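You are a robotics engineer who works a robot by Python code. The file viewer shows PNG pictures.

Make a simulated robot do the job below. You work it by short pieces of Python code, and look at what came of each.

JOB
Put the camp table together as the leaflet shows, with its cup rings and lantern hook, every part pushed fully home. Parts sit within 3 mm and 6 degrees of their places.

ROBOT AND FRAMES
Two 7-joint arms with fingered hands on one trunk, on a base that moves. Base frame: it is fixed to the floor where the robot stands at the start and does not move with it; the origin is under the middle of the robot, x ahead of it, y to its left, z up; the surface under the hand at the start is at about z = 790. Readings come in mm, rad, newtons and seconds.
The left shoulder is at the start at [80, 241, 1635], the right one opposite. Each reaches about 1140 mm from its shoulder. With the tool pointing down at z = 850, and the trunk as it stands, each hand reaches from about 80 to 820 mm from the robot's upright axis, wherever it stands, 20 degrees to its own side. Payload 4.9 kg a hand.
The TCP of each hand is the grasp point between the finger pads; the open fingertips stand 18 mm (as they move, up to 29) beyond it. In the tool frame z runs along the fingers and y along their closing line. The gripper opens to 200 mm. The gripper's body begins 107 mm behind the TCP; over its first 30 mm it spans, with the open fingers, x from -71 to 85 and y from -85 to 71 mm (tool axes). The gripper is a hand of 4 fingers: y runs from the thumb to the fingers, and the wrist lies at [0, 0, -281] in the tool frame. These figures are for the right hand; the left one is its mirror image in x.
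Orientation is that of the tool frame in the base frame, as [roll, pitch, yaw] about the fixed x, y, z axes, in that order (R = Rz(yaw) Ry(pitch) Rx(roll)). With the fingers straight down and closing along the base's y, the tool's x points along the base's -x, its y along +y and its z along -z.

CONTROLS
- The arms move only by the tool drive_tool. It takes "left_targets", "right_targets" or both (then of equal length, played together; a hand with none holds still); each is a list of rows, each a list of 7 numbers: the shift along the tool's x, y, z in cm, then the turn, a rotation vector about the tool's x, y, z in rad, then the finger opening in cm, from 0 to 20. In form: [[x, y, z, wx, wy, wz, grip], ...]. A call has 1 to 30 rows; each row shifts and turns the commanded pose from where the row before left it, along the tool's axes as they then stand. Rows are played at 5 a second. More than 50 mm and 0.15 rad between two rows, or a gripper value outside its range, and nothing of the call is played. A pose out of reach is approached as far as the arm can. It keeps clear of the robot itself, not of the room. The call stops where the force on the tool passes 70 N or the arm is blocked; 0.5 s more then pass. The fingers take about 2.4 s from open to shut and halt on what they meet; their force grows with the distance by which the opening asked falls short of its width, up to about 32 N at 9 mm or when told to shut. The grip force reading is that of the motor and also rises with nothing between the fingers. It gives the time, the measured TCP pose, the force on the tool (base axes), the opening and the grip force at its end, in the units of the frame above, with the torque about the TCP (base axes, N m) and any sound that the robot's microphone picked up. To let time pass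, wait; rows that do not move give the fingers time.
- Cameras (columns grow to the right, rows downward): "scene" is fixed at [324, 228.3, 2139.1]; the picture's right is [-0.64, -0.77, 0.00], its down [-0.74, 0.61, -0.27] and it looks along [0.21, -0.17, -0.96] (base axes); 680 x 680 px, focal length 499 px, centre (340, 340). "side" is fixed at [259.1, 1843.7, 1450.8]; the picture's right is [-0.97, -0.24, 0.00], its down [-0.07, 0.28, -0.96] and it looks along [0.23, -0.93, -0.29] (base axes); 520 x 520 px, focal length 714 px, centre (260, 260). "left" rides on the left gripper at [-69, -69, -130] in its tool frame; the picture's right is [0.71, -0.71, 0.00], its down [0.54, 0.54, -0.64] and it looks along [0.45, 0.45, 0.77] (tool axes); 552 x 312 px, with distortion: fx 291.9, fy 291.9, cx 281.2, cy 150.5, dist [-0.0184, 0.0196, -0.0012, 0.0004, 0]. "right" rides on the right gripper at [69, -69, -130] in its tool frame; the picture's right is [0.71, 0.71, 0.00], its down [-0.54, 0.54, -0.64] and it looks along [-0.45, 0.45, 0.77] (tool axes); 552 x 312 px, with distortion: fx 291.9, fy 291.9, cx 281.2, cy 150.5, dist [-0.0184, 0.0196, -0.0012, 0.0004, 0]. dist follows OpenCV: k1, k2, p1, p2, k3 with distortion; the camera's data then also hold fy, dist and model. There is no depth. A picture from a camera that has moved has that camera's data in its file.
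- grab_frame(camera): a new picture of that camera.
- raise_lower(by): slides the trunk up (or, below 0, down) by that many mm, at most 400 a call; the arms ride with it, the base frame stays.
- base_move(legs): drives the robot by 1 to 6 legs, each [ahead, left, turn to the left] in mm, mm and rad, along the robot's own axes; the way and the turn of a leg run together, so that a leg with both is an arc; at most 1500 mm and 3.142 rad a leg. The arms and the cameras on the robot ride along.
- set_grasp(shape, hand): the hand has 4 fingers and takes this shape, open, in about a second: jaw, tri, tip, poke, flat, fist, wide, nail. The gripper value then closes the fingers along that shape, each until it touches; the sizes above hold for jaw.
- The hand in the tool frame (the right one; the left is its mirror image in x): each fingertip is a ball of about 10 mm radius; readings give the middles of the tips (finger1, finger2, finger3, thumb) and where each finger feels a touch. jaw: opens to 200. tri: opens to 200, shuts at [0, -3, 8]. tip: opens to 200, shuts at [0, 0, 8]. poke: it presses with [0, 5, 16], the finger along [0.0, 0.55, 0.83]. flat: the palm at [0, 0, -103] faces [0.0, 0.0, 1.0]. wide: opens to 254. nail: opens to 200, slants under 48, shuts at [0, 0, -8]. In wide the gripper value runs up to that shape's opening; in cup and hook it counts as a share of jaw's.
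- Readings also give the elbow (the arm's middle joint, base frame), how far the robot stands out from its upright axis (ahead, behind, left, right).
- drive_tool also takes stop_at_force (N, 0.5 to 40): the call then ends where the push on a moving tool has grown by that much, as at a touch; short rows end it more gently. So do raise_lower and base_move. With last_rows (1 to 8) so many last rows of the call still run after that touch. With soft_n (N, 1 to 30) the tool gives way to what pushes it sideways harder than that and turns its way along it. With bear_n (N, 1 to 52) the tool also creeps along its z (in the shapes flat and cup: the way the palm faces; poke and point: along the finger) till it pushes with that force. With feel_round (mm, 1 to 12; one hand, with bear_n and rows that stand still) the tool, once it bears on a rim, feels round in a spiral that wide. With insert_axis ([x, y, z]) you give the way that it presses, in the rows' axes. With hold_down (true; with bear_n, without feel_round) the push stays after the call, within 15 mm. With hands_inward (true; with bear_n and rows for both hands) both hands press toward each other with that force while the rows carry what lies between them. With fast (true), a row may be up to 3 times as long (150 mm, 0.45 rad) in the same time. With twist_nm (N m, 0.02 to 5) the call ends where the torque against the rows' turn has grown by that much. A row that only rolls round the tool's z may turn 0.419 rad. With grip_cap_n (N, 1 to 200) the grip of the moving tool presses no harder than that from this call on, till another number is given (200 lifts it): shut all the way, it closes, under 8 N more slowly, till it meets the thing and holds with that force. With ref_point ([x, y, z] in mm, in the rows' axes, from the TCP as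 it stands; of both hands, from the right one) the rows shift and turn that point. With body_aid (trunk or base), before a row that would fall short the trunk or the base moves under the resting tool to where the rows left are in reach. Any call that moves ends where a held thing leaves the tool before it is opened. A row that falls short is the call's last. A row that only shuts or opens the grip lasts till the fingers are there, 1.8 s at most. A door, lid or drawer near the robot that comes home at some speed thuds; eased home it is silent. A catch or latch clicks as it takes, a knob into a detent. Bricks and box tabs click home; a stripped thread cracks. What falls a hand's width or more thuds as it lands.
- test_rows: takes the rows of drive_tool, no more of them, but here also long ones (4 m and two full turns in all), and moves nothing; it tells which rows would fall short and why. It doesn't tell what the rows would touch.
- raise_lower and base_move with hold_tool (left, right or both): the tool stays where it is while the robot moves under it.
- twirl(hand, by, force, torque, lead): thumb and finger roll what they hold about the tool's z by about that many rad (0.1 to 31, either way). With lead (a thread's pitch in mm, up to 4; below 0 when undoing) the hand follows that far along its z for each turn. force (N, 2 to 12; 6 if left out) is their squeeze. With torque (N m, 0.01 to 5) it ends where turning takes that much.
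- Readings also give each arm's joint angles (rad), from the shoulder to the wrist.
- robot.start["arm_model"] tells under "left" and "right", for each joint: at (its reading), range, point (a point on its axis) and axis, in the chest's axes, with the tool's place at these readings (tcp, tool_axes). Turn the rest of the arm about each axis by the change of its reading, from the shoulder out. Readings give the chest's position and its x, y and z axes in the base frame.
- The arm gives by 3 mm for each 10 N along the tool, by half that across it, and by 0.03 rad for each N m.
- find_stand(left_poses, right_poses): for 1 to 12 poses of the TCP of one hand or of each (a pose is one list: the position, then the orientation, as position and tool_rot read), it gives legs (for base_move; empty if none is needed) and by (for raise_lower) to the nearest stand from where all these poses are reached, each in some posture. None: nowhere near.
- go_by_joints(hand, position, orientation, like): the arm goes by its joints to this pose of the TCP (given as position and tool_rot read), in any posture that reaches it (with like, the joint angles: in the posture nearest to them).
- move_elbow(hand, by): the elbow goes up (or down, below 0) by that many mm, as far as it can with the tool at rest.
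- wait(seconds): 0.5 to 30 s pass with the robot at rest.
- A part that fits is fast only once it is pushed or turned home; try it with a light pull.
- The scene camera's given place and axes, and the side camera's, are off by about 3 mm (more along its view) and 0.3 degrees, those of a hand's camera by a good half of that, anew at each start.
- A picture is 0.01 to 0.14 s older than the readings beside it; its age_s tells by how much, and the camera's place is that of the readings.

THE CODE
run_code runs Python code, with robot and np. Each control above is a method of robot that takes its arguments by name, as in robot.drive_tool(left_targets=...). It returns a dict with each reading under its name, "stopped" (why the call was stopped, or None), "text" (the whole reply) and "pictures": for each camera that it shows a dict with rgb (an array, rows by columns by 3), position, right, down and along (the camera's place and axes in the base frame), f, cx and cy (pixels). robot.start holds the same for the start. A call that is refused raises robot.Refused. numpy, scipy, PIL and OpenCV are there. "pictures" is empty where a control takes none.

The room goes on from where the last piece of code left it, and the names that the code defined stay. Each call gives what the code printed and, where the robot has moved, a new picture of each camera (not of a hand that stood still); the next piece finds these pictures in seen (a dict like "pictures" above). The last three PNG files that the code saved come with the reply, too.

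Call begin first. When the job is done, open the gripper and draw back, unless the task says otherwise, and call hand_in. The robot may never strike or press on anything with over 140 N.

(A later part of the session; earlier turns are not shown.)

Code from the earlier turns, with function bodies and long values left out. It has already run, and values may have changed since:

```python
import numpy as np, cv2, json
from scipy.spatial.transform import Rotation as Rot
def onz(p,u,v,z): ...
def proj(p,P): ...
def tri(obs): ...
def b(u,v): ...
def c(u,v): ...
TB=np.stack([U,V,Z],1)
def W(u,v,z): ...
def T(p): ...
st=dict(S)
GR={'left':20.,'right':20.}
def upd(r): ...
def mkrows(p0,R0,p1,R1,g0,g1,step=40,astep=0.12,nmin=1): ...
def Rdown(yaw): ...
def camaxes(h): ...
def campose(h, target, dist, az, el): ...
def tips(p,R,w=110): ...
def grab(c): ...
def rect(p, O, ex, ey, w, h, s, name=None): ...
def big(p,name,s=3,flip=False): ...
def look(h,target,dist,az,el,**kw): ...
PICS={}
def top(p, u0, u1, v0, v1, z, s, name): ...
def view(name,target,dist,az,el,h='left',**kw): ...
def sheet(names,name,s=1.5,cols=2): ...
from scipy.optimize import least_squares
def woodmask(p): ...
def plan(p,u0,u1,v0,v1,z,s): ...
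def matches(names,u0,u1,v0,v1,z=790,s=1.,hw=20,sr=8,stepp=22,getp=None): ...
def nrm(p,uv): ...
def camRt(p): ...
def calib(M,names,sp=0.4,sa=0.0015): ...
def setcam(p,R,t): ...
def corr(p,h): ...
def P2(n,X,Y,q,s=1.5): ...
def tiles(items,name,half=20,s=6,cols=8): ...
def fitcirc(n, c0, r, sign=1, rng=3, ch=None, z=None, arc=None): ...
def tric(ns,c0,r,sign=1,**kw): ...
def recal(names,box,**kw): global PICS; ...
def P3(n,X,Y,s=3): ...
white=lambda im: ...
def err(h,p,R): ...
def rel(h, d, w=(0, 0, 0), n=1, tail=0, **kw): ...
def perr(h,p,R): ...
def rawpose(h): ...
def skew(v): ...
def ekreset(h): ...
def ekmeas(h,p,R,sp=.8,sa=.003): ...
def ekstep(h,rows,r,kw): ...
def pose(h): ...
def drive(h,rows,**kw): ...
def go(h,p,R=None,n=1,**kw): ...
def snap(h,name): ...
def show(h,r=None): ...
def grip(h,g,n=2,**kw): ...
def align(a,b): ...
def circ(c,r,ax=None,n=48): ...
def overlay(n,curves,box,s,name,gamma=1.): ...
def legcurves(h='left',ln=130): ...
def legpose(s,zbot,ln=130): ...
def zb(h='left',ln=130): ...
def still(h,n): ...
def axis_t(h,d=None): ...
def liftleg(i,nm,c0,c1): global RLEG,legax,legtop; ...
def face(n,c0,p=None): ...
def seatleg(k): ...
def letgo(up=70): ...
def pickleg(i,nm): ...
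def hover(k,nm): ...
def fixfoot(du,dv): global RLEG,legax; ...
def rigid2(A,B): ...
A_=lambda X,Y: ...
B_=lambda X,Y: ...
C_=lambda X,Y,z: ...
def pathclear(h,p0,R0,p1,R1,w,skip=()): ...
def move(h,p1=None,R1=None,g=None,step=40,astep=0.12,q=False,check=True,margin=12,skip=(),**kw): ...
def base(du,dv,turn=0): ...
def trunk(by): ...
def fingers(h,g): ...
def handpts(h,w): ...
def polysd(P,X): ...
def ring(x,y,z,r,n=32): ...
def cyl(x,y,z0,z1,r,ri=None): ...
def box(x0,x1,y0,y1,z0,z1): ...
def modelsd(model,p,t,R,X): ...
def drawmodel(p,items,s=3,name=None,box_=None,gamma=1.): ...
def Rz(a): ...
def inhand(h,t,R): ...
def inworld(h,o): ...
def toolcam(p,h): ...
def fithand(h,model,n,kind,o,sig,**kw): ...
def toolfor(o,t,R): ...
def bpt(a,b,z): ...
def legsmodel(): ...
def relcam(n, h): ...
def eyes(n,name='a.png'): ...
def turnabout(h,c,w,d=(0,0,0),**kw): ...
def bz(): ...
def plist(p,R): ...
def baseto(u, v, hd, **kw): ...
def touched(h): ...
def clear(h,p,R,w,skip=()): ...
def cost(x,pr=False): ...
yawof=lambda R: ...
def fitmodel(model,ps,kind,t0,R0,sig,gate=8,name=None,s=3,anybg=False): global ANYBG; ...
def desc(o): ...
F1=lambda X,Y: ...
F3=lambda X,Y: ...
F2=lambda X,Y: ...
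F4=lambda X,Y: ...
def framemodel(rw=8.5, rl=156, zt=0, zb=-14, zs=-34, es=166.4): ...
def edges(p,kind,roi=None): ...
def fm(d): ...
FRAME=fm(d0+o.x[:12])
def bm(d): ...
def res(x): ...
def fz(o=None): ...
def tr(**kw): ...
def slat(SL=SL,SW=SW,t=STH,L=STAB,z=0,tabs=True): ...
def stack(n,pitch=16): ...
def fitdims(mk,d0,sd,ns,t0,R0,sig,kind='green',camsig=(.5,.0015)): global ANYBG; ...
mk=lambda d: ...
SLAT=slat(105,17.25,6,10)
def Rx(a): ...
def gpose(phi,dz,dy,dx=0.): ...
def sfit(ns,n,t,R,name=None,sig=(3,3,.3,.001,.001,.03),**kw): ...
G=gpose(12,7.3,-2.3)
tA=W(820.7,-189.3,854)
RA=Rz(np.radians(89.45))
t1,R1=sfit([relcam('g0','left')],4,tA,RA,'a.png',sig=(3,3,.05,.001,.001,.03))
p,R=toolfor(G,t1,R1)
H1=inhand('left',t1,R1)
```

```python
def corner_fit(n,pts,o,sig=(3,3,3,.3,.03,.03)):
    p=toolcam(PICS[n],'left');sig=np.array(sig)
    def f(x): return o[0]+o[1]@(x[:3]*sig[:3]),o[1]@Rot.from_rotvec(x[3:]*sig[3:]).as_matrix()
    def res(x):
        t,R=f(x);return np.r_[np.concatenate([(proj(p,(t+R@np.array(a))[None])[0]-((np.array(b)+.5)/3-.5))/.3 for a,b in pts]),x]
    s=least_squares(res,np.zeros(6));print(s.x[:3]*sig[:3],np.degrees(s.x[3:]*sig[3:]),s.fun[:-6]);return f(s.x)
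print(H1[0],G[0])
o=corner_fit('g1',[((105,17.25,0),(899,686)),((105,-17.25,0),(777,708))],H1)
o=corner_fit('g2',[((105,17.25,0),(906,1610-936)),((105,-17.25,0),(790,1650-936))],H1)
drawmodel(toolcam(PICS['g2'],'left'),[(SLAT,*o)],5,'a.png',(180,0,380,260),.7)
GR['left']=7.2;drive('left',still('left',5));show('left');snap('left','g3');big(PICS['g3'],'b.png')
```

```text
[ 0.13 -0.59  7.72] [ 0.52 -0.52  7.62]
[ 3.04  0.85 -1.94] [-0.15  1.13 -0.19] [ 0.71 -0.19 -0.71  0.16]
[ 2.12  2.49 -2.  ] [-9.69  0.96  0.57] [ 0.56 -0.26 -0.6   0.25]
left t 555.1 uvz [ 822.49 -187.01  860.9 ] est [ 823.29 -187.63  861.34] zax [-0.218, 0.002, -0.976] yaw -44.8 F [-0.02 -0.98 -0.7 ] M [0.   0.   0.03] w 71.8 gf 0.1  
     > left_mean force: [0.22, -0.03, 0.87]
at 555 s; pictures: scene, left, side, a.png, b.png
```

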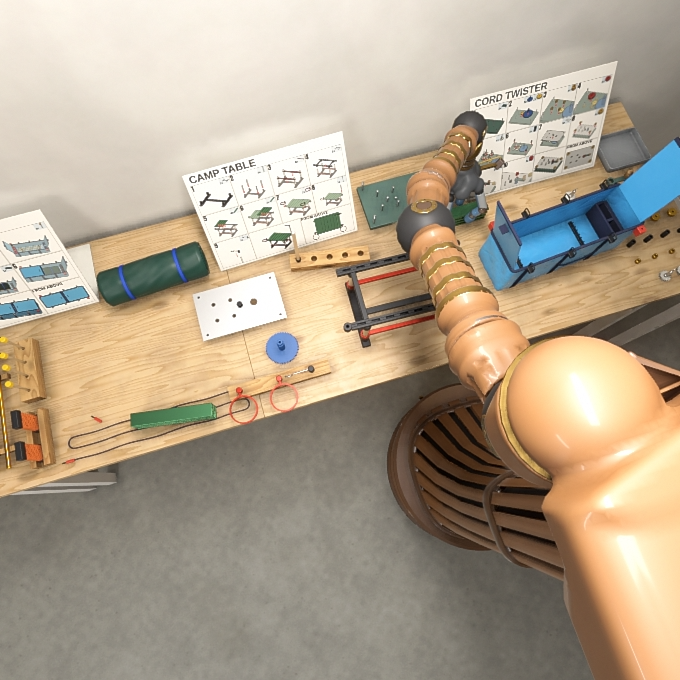

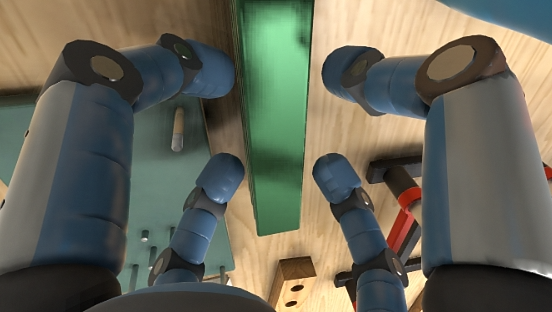

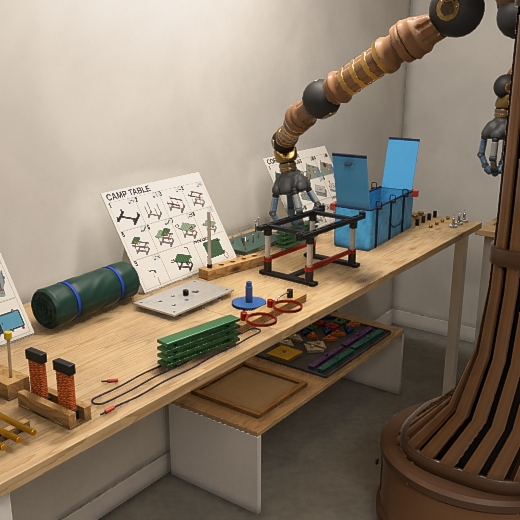

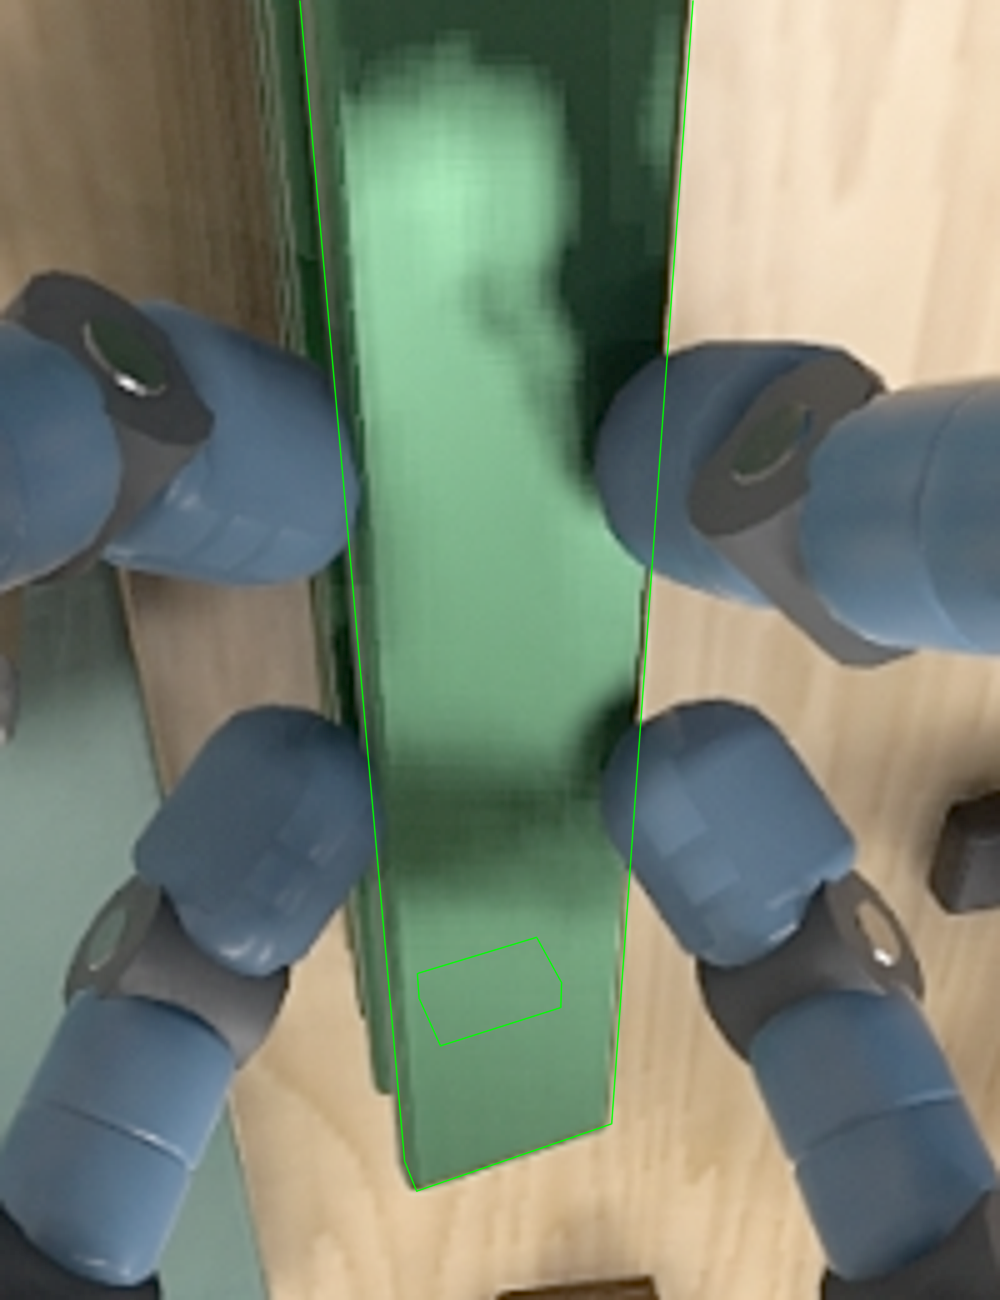

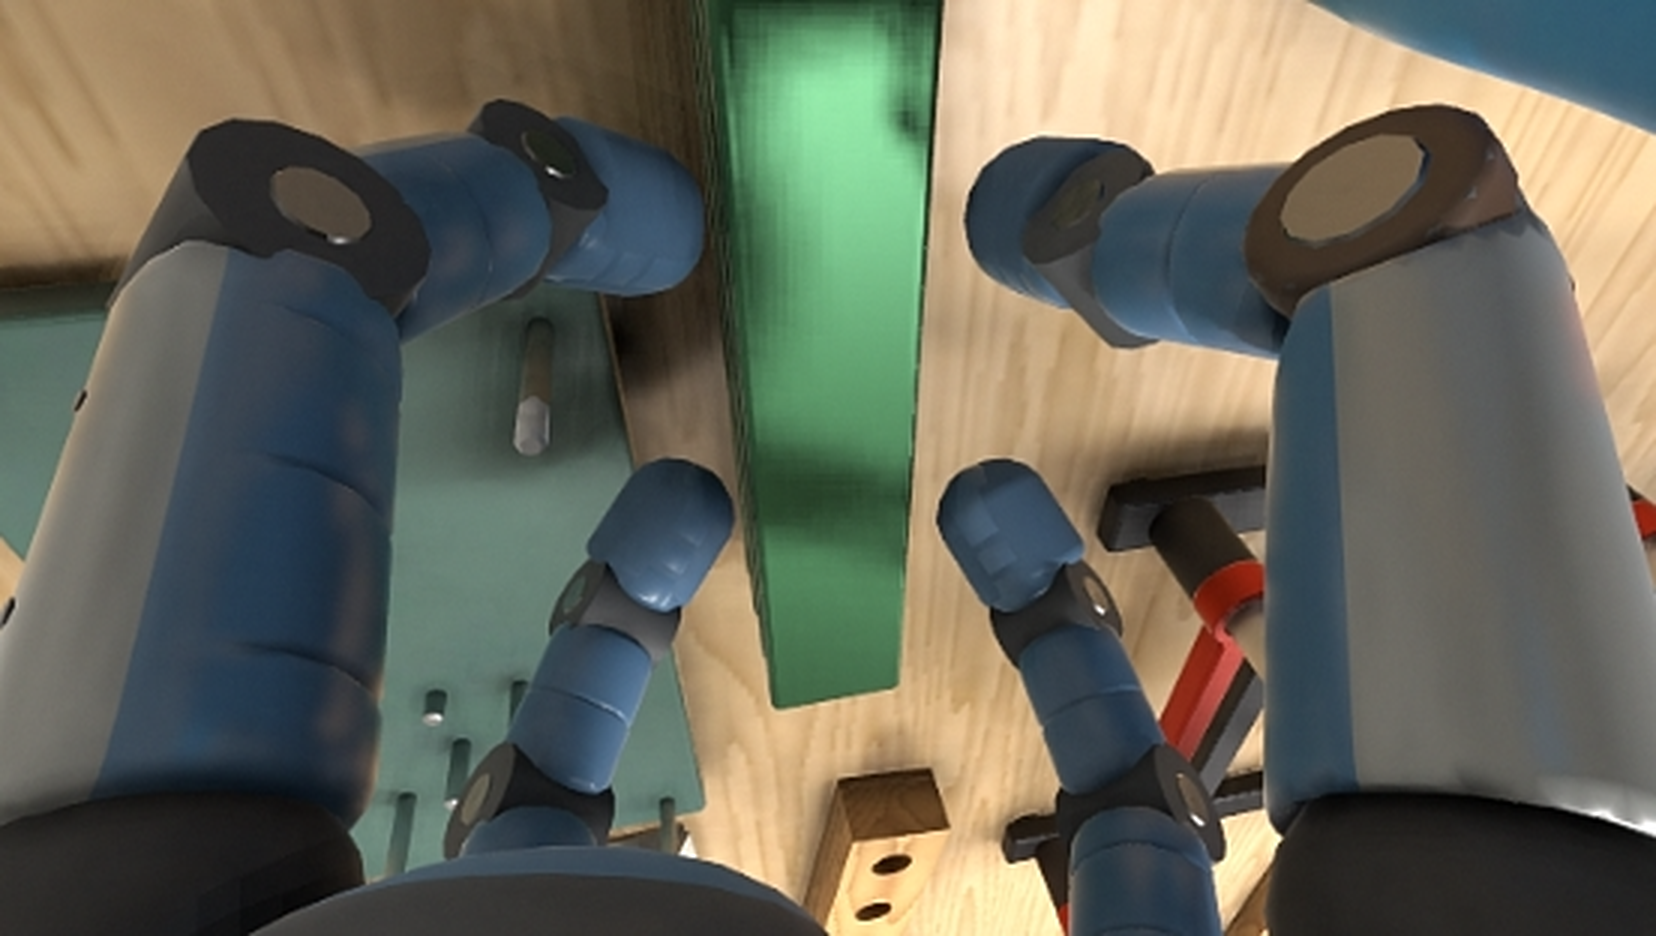

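```python
t1,R1=sfit([relcam('g3','left')],4,t1,Rz(np.radians(89.5)),None,sig=(3,3,.01,.0002,.0002,.03))
t1[2]=854;R1=Rz(Rot.from_matrix(TB.T@R1).as_euler('xyz')[2])
G=gpose(0,8,0)
p,R=toolfor(G,t1,R1)
move('left',p+W(0,0,14),R,q=True,check=False)
go('left',p+W(0,0,14),R,margin=4)
snap('left','g0')
t1,R1=sfit([relcam('g0','left')],4,t1,R1,'a.png',sig=(3,3,.01,.0002,.0002,.03))
t1[2]=854;R1=Rz(Rot.from_matrix(TB.T@R1).as_euler('xyz')[2])
p,R=toolfor(G,t1,R1)
go('left',p,R,margin=4,stop_at_force=3)
snap('left','g1')
H1=inhand('left',t1,R1)
o1=fithand('left',SLAT[:1],'g1','green',H1,(3,3,3,.1,.02,.03))
grip('left',0,4,grip_cap_n=10)
snap('left','g2')
o2=fithand('left',SLAT[:1],'g2','green',H1,(3,3,3,.1,.02,.03),name='b.png')
```

```text
fit n 427 rms 0.33 d [-2.4  -1.06 -0.  ] deg [0.   0.   0.23] sd [0.24 0.04 0.01 0.01 0.01 0.05]
slat [ 822.32 -190.47  854.  ] [ 0.    0.   89.73]
left t 557.2 uvz [ 823.02 -191.13  876.2 ] est [ 822.45 -190.58  876.03] zax [0.0, 0.0, -1.0] yaw -45.2 F [ 0.72  0.09 -0.2 ] M [0.05 0.   0.  ] w 71.8 gf 0.1  
fit n 639 rms 0.31 d [-0.08  1.58 -0.  ] deg [-0.   -0.   -0.46] sd [0.24 0.03 0.01 0.01 0.01 0.04]
slat [ 820.74 -190.55  854.  ] [-0.   -0.   89.27]
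left t 558.2 uvz [ 821.11 -191.49  862.8 ] est [ 820.8  -190.69  862.13] zax [0.0, 0.0, -1.0] yaw -45.7 F [ 0.4 -0.7  0.3] M [ 0.01 -0.01  0.  ] w 71.8 gf 0.0  
fit n 602 rms 0.16 d [ 0.23 -0.93 -1.52] deg [ 0.16 -0.29  0.07] sd [0.92 0.05 0.24 0.96 0.29 0.04]
left t 560.3 uvz [ 821.25 -191.32  863.1 ] est [ 820.87 -190.78  862.27] zax [0.0, 0.001, -1.0] yaw -45.7 F [0.32 0.02 0.6 ] M [0.06 0.02 0.01] w 52.6 gf 9.9  
     > left_mean force: [-0.02, -0.06, 0.22]
     > left_touch: [[-28.7, -3.4, 8.4], [4.2, 28.2, 8.0], [27.5, 3.0, 9.0], [-5.3, -28.7, 7.7]]
     tips [[-34.5, 0.7, 6.3], [-0.3, 34.4, 7.2], [33.1, -1.5, 6.6], [-0.4, -34.8, 7.6]]
fit n 493 rms 0.19 d [ 0.92 -0.34 -1.03] deg [-1.61  0.25  0.86] sd [1.02 0.05 0.27 0.98 0.29 0.04]
at 560 s; pictures: scene, left, side, a.png, b.png
```

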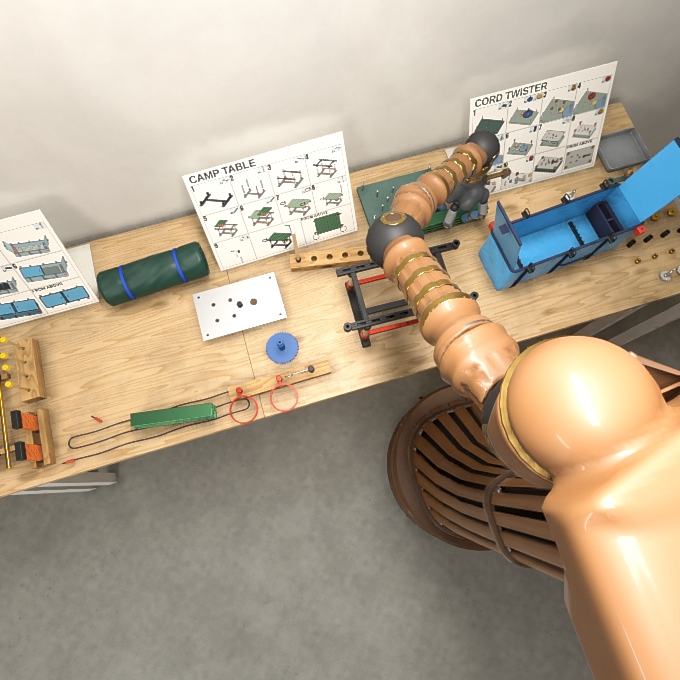

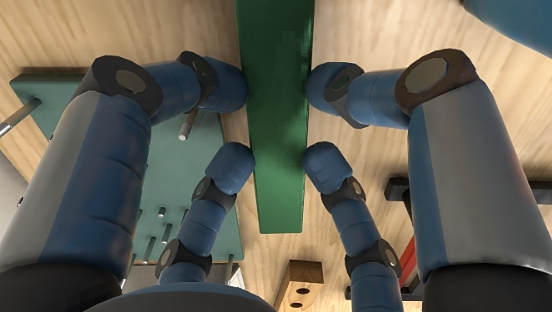

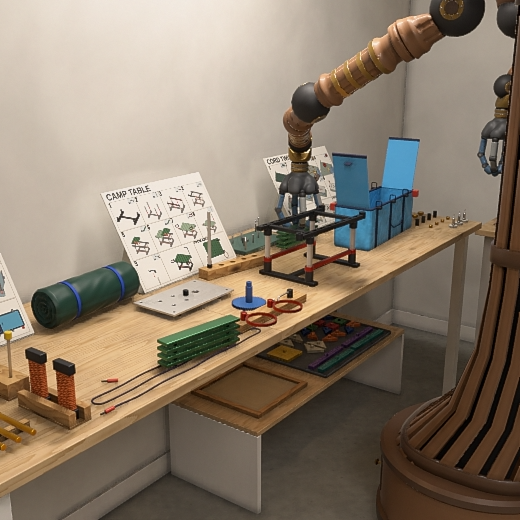

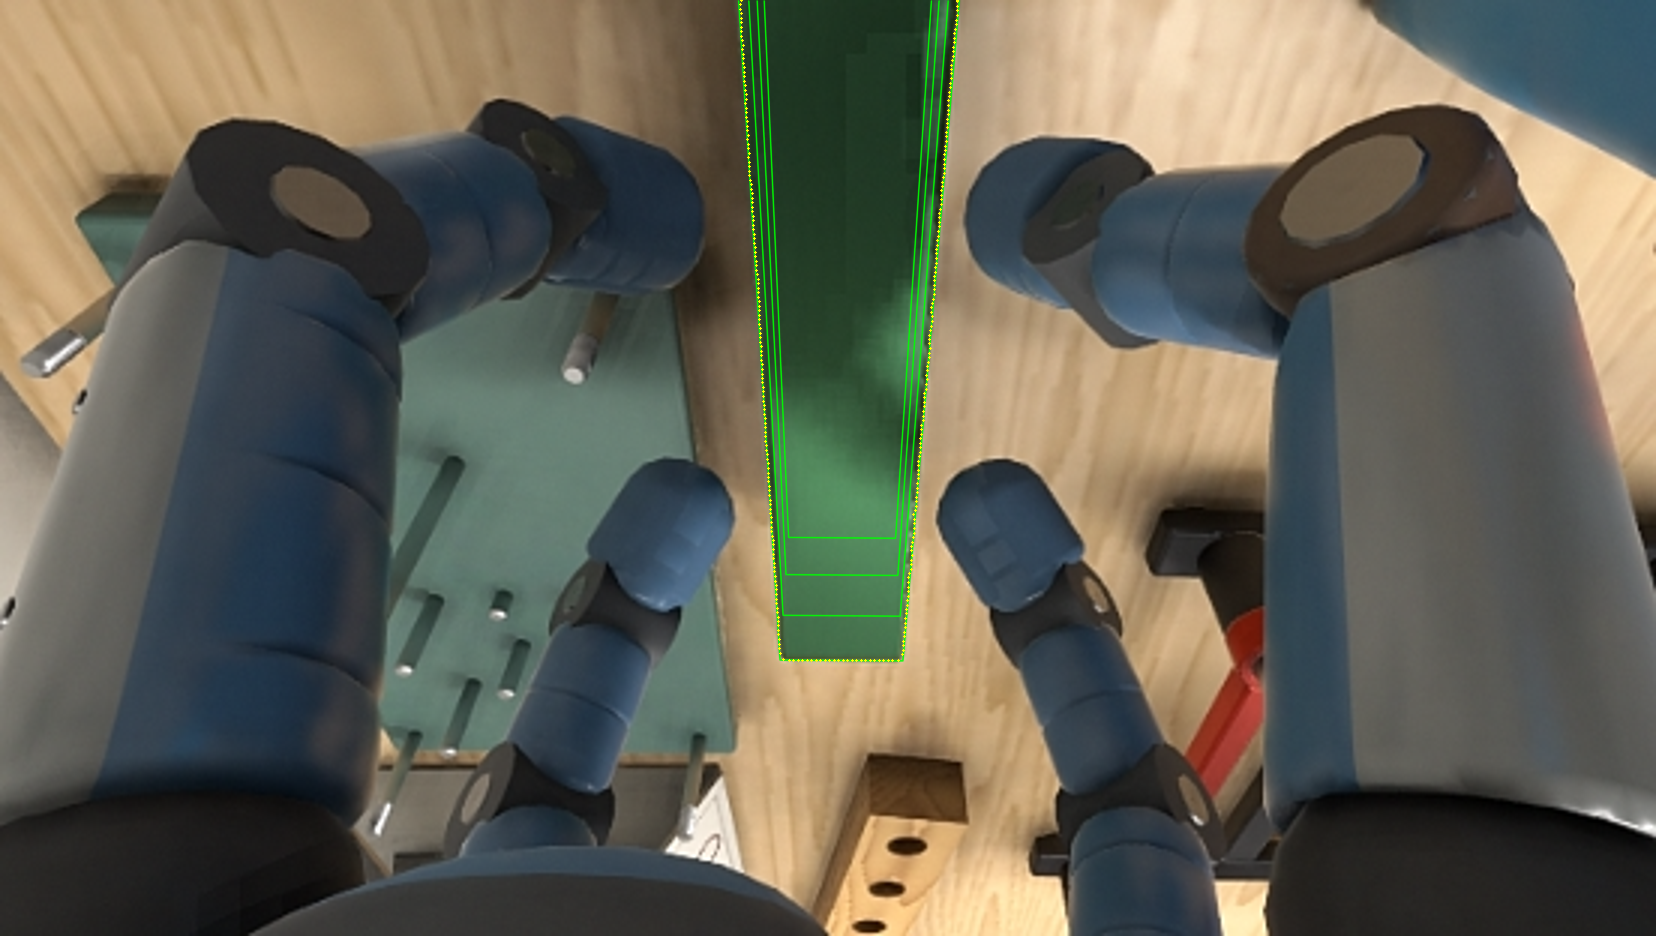

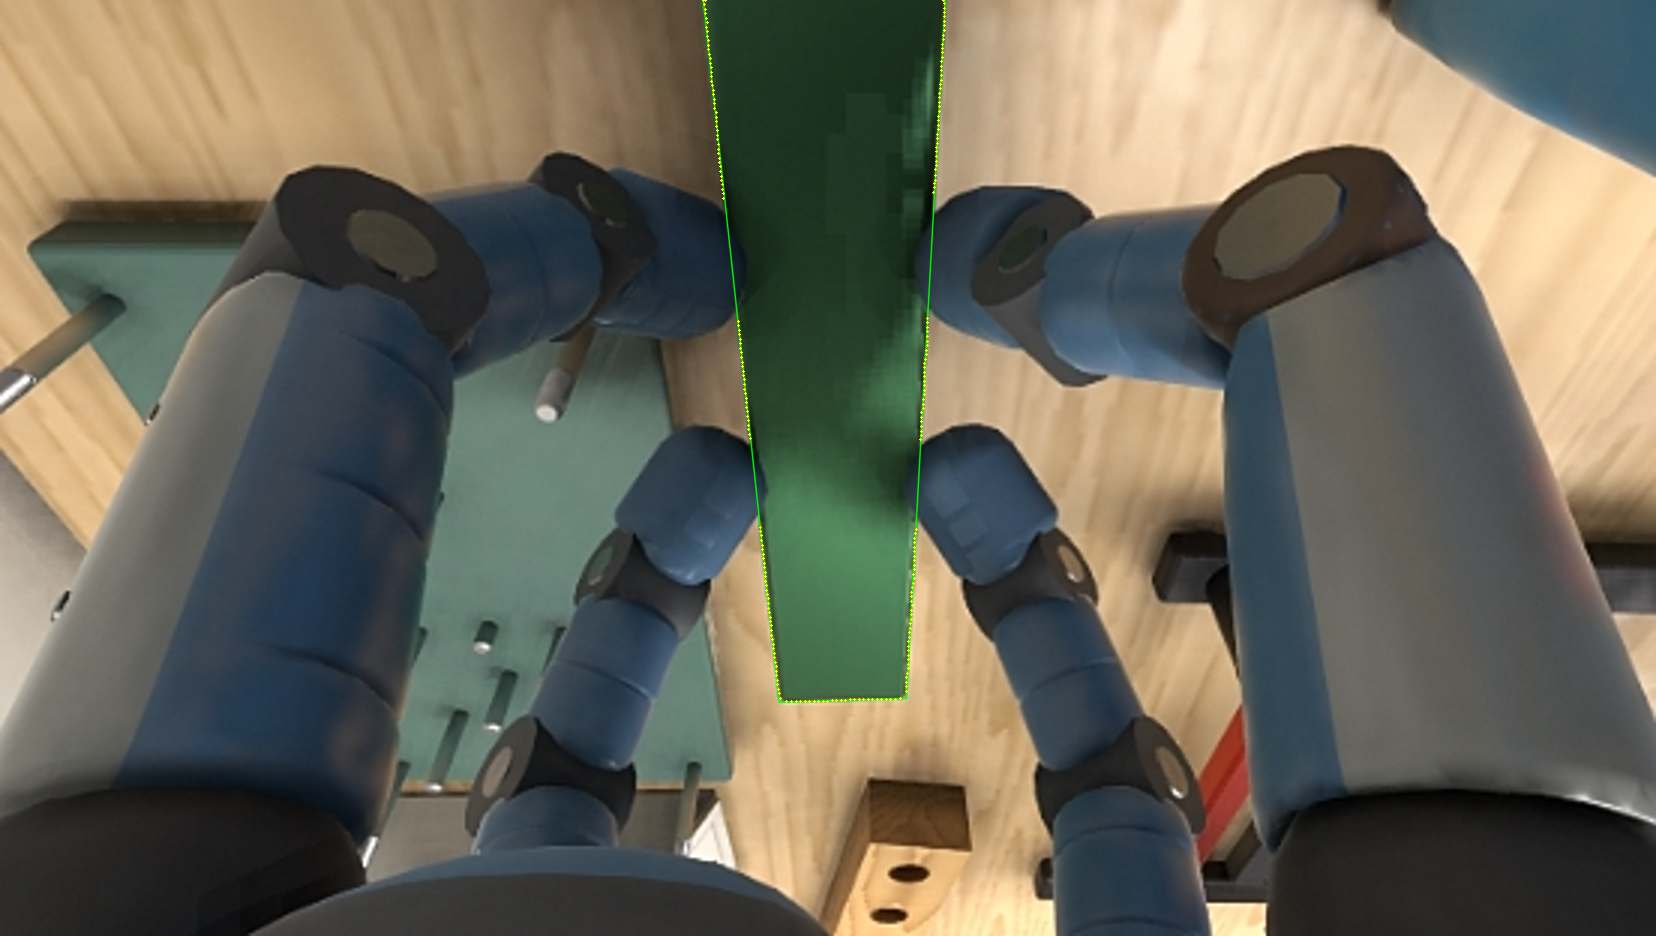

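```python
rel('left',(0,0,4),n=2);show('left')
snap('left','g3');o3=fithand('left',SLAT[:1],'g3','green',H1,(3,3,3,.1,.02,.03))
upd(robot.wait(seconds=5));show('left');print(st['left_fingertips'])
snap('left','g4');o4=fithand('left',SLAT[:1],'g4','green',H1,(3,3,3,.1,.02,.03))
upd(robot.wait(seconds=5));show('left');print(st['left_fingertips'])
snap('left','g5');o4=fithand('left',SLAT[:1],'g5','green',H1,(3,3,3,.1,.02,.03),name='a.png')
```

```text
left t 561.0 uvz [ 821.4  -191.15  867.5 ] est [ 820.95 -190.82  866.43] zax [0.001, 0.001, -1.0] yaw -45.7 F [-0.5 -0.1  0.2] M [-0.04  0.01  0.01] w 52.4 gf 9.6  
     > left_touch: [[-29.2, -4.1, 7.9], [2.3, 28.4, 8.1], [27.4, 3.9, 9.1], [-4.8, -29.0, 8.3]]
fit n 487 rms 0.19 d [ 0.64 -0.57 -1.31] deg [-0.64  0.7  -0.09] sd [1.02 0.05 0.27 0.95 0.29 0.04]
left t 566.0 uvz [ 821.31 -191.19  867.3 ] est [ 820.95 -190.82  866.43] zax [0.001, 0.001, -1.0] yaw -45.7 F [-0.06  0.41 -0.4 ] M [-0.    0.01 -0.02] w 51.0 gf 9.9  
     > left_mean force: [0.0, -0.01, -0.26]
     > left_touch: [[-29.3, -4.0, 7.3], [4.0, 28.7, 8.5], [29.3, 4.4, 9.3], [-5.2, -29.1, 8.9]]
[[-33.7, 0.3, 6.9], [-1.7, 33.1, 8.0], [33.2, -1.0, 6.7], [0.2, -34.0, 8.5]]
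fit n 462 rms 0.17 d [ 1.04 -0.28 -1.92] deg [-1.41  0.59  0.14] sd [1.05 0.05 0.28 0.97 0.3  0.04]
left t 571.0 uvz [ 821.27 -191.1   867.3 ] est [ 820.95 -190.82  866.43] zax [0.001, 0.001, -1.0] yaw -45.7 F [ 0.07 -0.95 -0.1 ] M [-0.02  0.    0.  ] w 51.5 gf 9.7  
     > left_mean force: [0.0, -0.04, -0.27]
     > left_touch: [[-28.8, -4.0, 8.2], [3.4, 28.6, 9.1], [28.9, 4.0, 10.0], [-5.5, -29.1, 9.4]]
[[-34.1, 1.3, 8.2], [-1.7, 33.1, 8.0], [33.2, -1.0, 6.7], [-0.3, -33.6, 6.8]]
fit n 489 rms 0.17 d [ 1.19 -0.31 -1.77] deg [-1.23  0.85  0.21] sd [1.06 0.05 0.28 0.97 0.3  0.04]
at 571 s; pictures: scene, left, side, a.png
```

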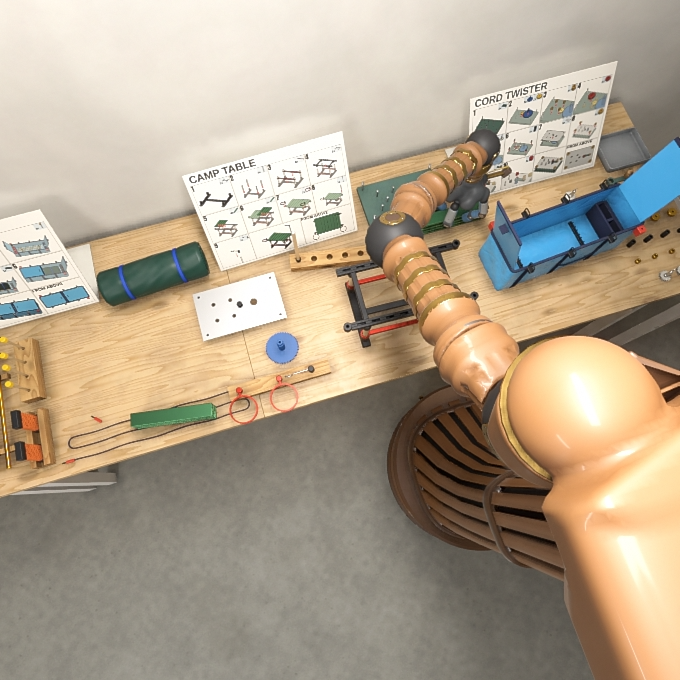

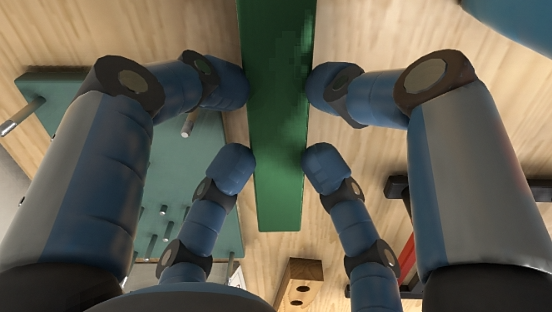

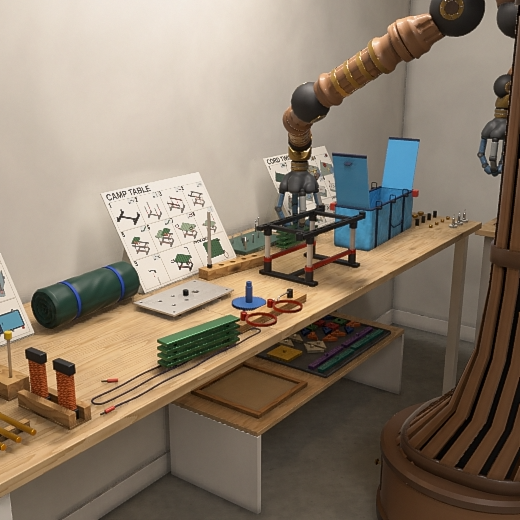

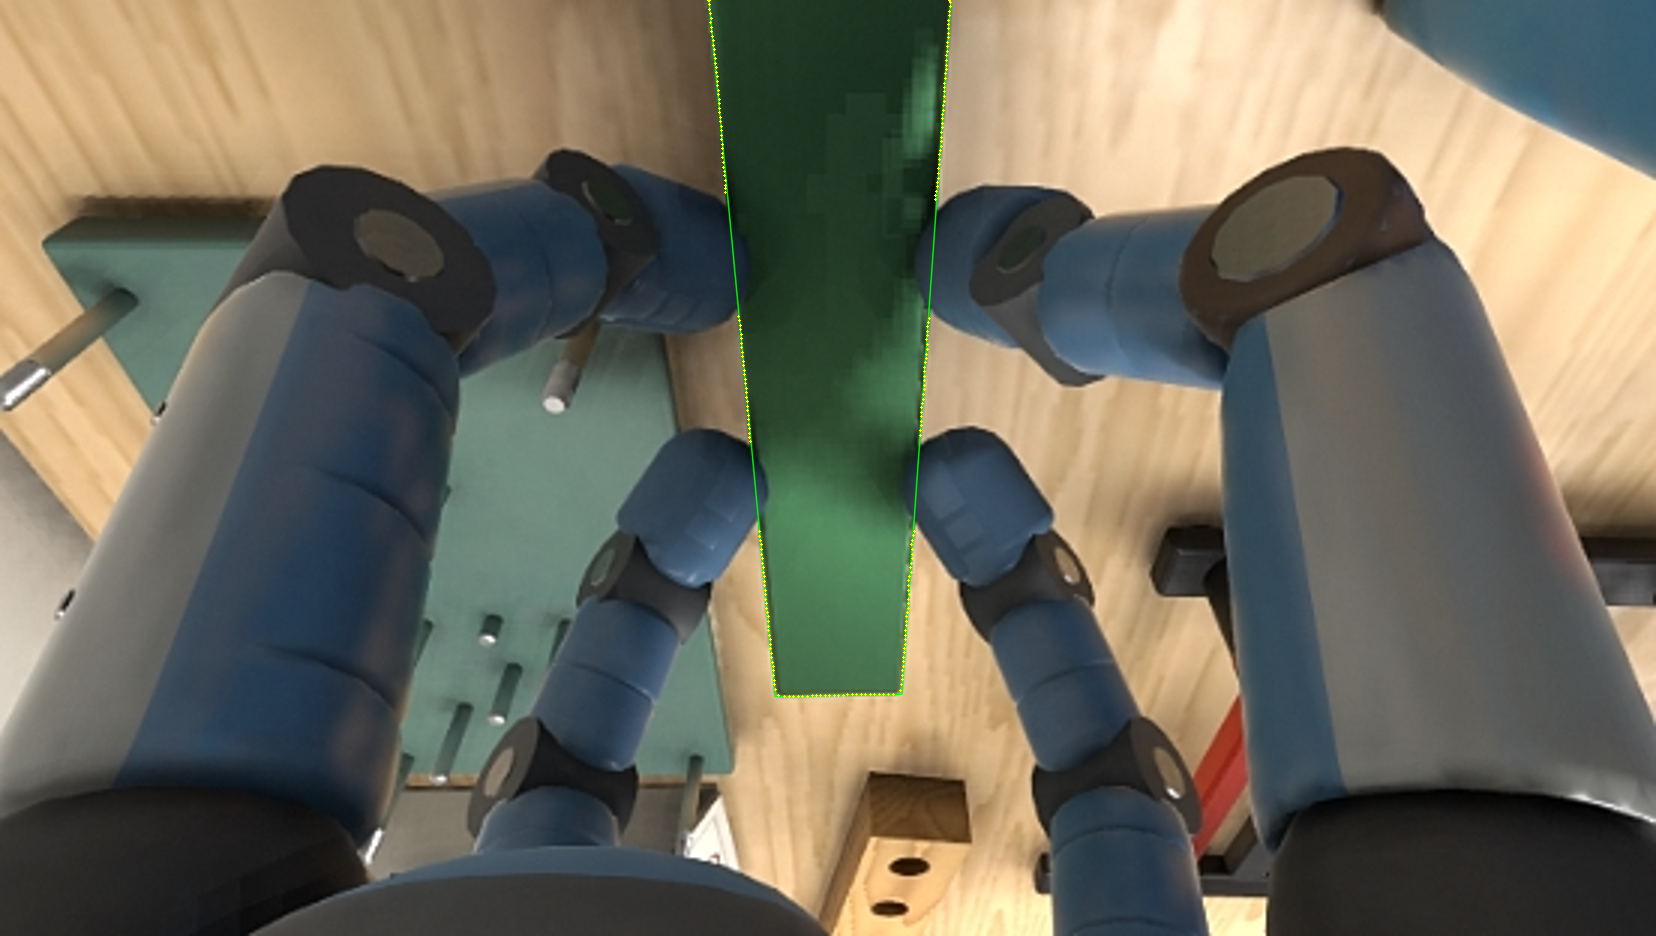

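```python
YK=[128.3,91.6,55.0,18.3,-18.3,-55.0,-91.6,-128.3]
RF=Rz(np.radians(-2.54));tF=W(621.8,43.9,947.8)
def seat(k,h=0.,dx=0.,dy=0.): return tF+RF@np.array([dx,YK[k]+dy,6+h]),RF
HS=o4
p,R=pose('left')
move('left',W(*T(p)[:2],1020),q=True,margin=4)
move('left',W(800,20,1030),q=True)
p,R=toolfor(HS,*seat(0,45))
move('left',p,R,q=True)
go('left',p,R)
snap('left','h0')
HS=fithand('left',SLAT[:1],'h0','green',HS,(1,1,1,.03,.01,.01))
t2,R2=fitmodel(FRAME,[relcam('h0','left')],'dark',tF,RF,[2,2,.5,.002,.002,.02],gate=4)
drawmodel(relcam('h0','left'),[(FRAME,t2,R2),(SLAT,*inworld('left',HS))],3,'a.png',gamma=.7);print(T(t2))
```

```text
left t 578.4 uvz [ 626.29  172.86 1007.7 ] est [ 626.08  172.35 1008.4 ] zax [0.016, 0.02, -1.0] yaw -137.7 F [-0.56 -0.99  0.7 ] M [ 0.    0.   -0.02] w 50.4 gf 10.1  
     > left_touch: [[-25.0, -3.2, 6.9], [1.9, 25.0, 6.3], [27.2, 2.8, 17.4], [-6.1, -31.0, 17.0]]
fit n 242 rms 0.25 d [ 0.03 -0.2  -4.56] deg [-0.06 -1.81 -0.93] sd [1.   0.1  0.66 1.71 0.84 0.11]
fit n 195 rms 0.19 d [ 1.19 -2.31 -2.66] deg [0.65 0.02 0.32] sd [1.09 0.45 1.25 0.31 0.12 0.29]
[622.89  41.54 945.14]
at 578 s; pictures: scene, left, side, a.png
```

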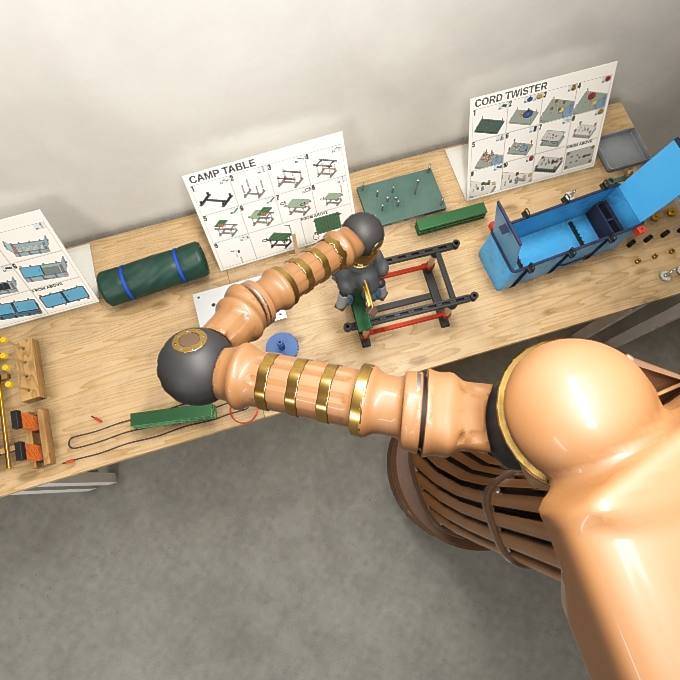

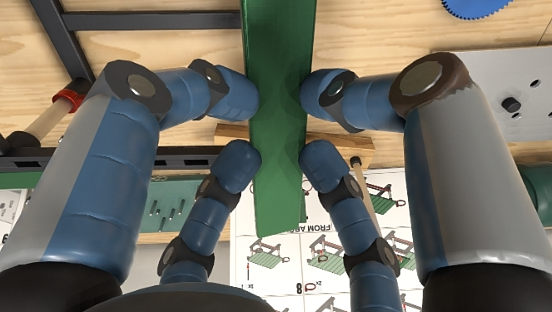

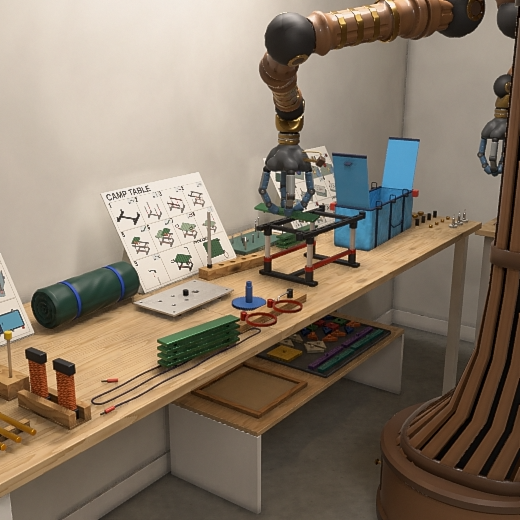

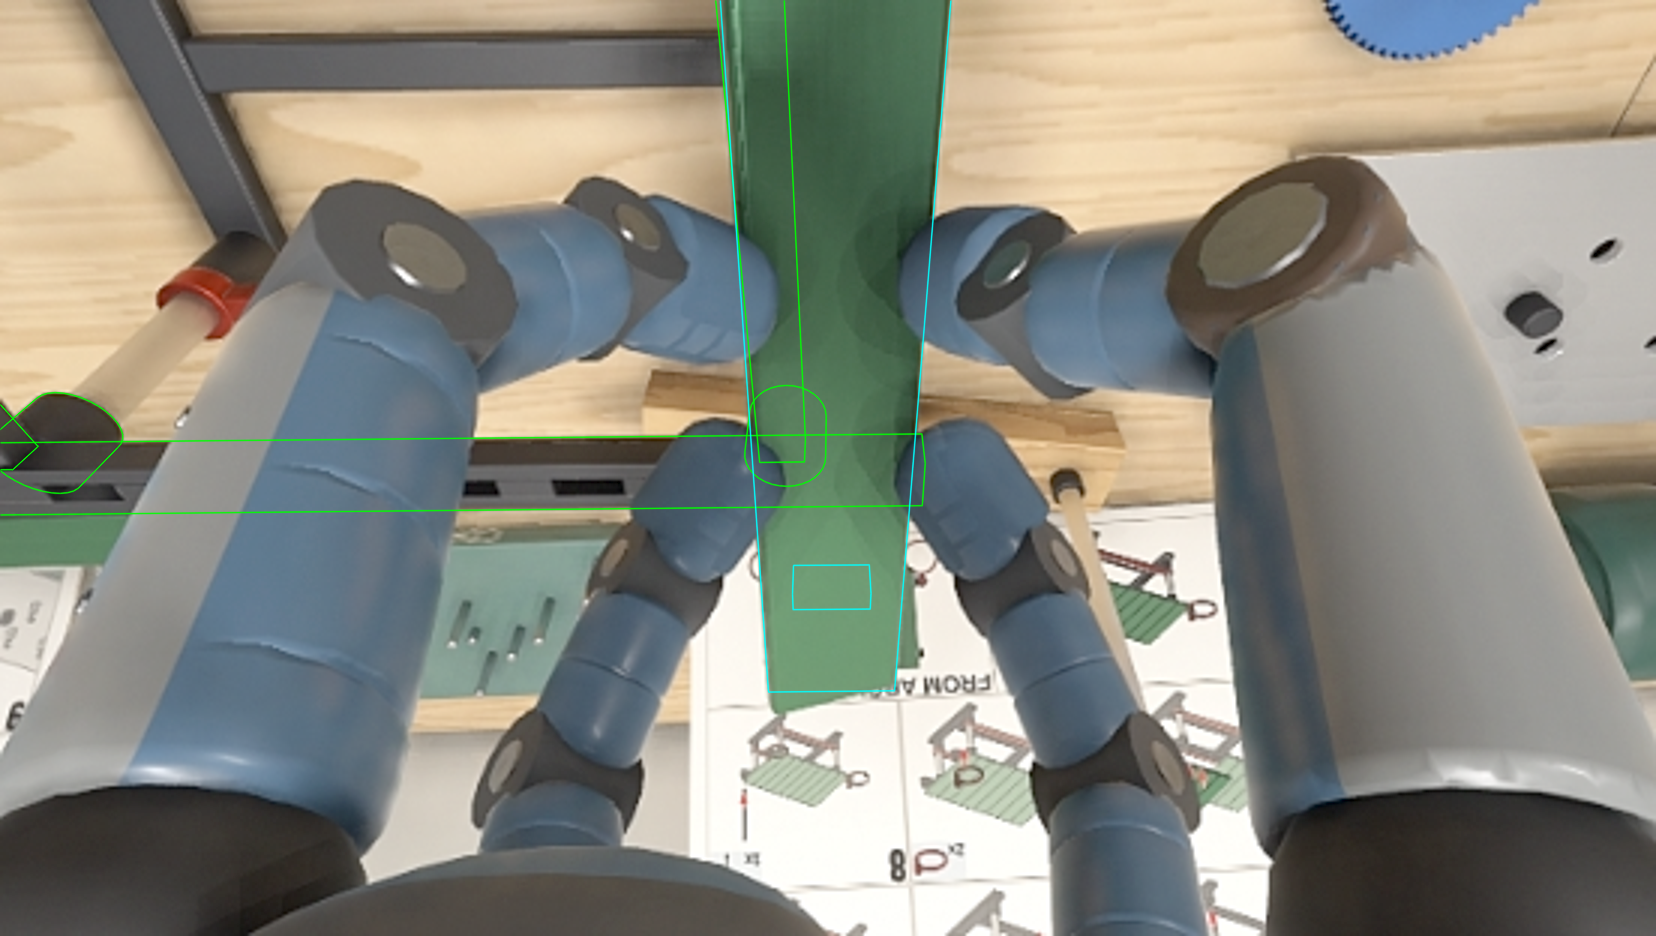

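```python
show('left');print(st['left_fingertips'])
snap('left','h1')
o=(o4[0]+np.array([0,0,0.]),o4[1]@Rx(np.radians(-16)))
o=fithand('left',SLAT[:1],'h0','green',o,(2,2,2,.1,.02,.02),anybg=True)
o5=fithand('left',SLAT[:1],'h1','green',o,(2,2,2,.1,.02,.02),anybg=True,name='a.png')
G0=gpose(0,0,0)
def desc(o):
    # slat pose relative to a level tool: forward, left, up; roll, pitch, yaw
    return np.round(G0[1].T@o[0],2),np.round(np.degrees(Rot.from_matrix(G0[1].T@o[1]).as_euler('xyz')),2)
print(desc(o4),desc(o),desc(o5))
```

```text
left t 578.4 uvz [ 626.29  172.86 1007.7 ] est [ 626.08  172.35 1008.4 ] zax [0.016, 0.02, -1.0] yaw -137.7 F [-0.56 -0.99  0.7 ] M [ 0.    0.   -0.02] w 50.4 gf 10.1  
     > left_touch: [[-25.0, -3.2, 6.9], [1.9, 25.0, 6.3], [27.2, 2.8, 17.4], [-6.1, -31.0, 17.0]]
[[-27.5, 0.6, 5.3], [-0.8, 28.1, 5.2], [29.8, -2.0, 6.1], [1.1, -30.1, 5.8]]
fit n 402 rms 0.27 d [ 0.17  1.49 -2.25] deg [ 0.51 -2.06 -1.56] sd [1.24 0.09 0.4  1.12 0.35 0.1 ]
fit n 402 rms 0.25 d [-0.02  0.01 -0.06] deg [ 0.14 -0.02 -0.  ] sd [1.18 0.1  0.41 1.08 0.34 0.1 ]
(array([ 1.33, -0.24, -9.89]), array([-1.22,  0.88,  0.17])) (array([  1.46,   0.52, -12.48]), array([-16.71,  -1.55,  -0.72])) (array([  1.43,   0.51, -12.55]), array([-16.57,  -1.57,  -0.71]))
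at 578 s; pictures: a.png
```

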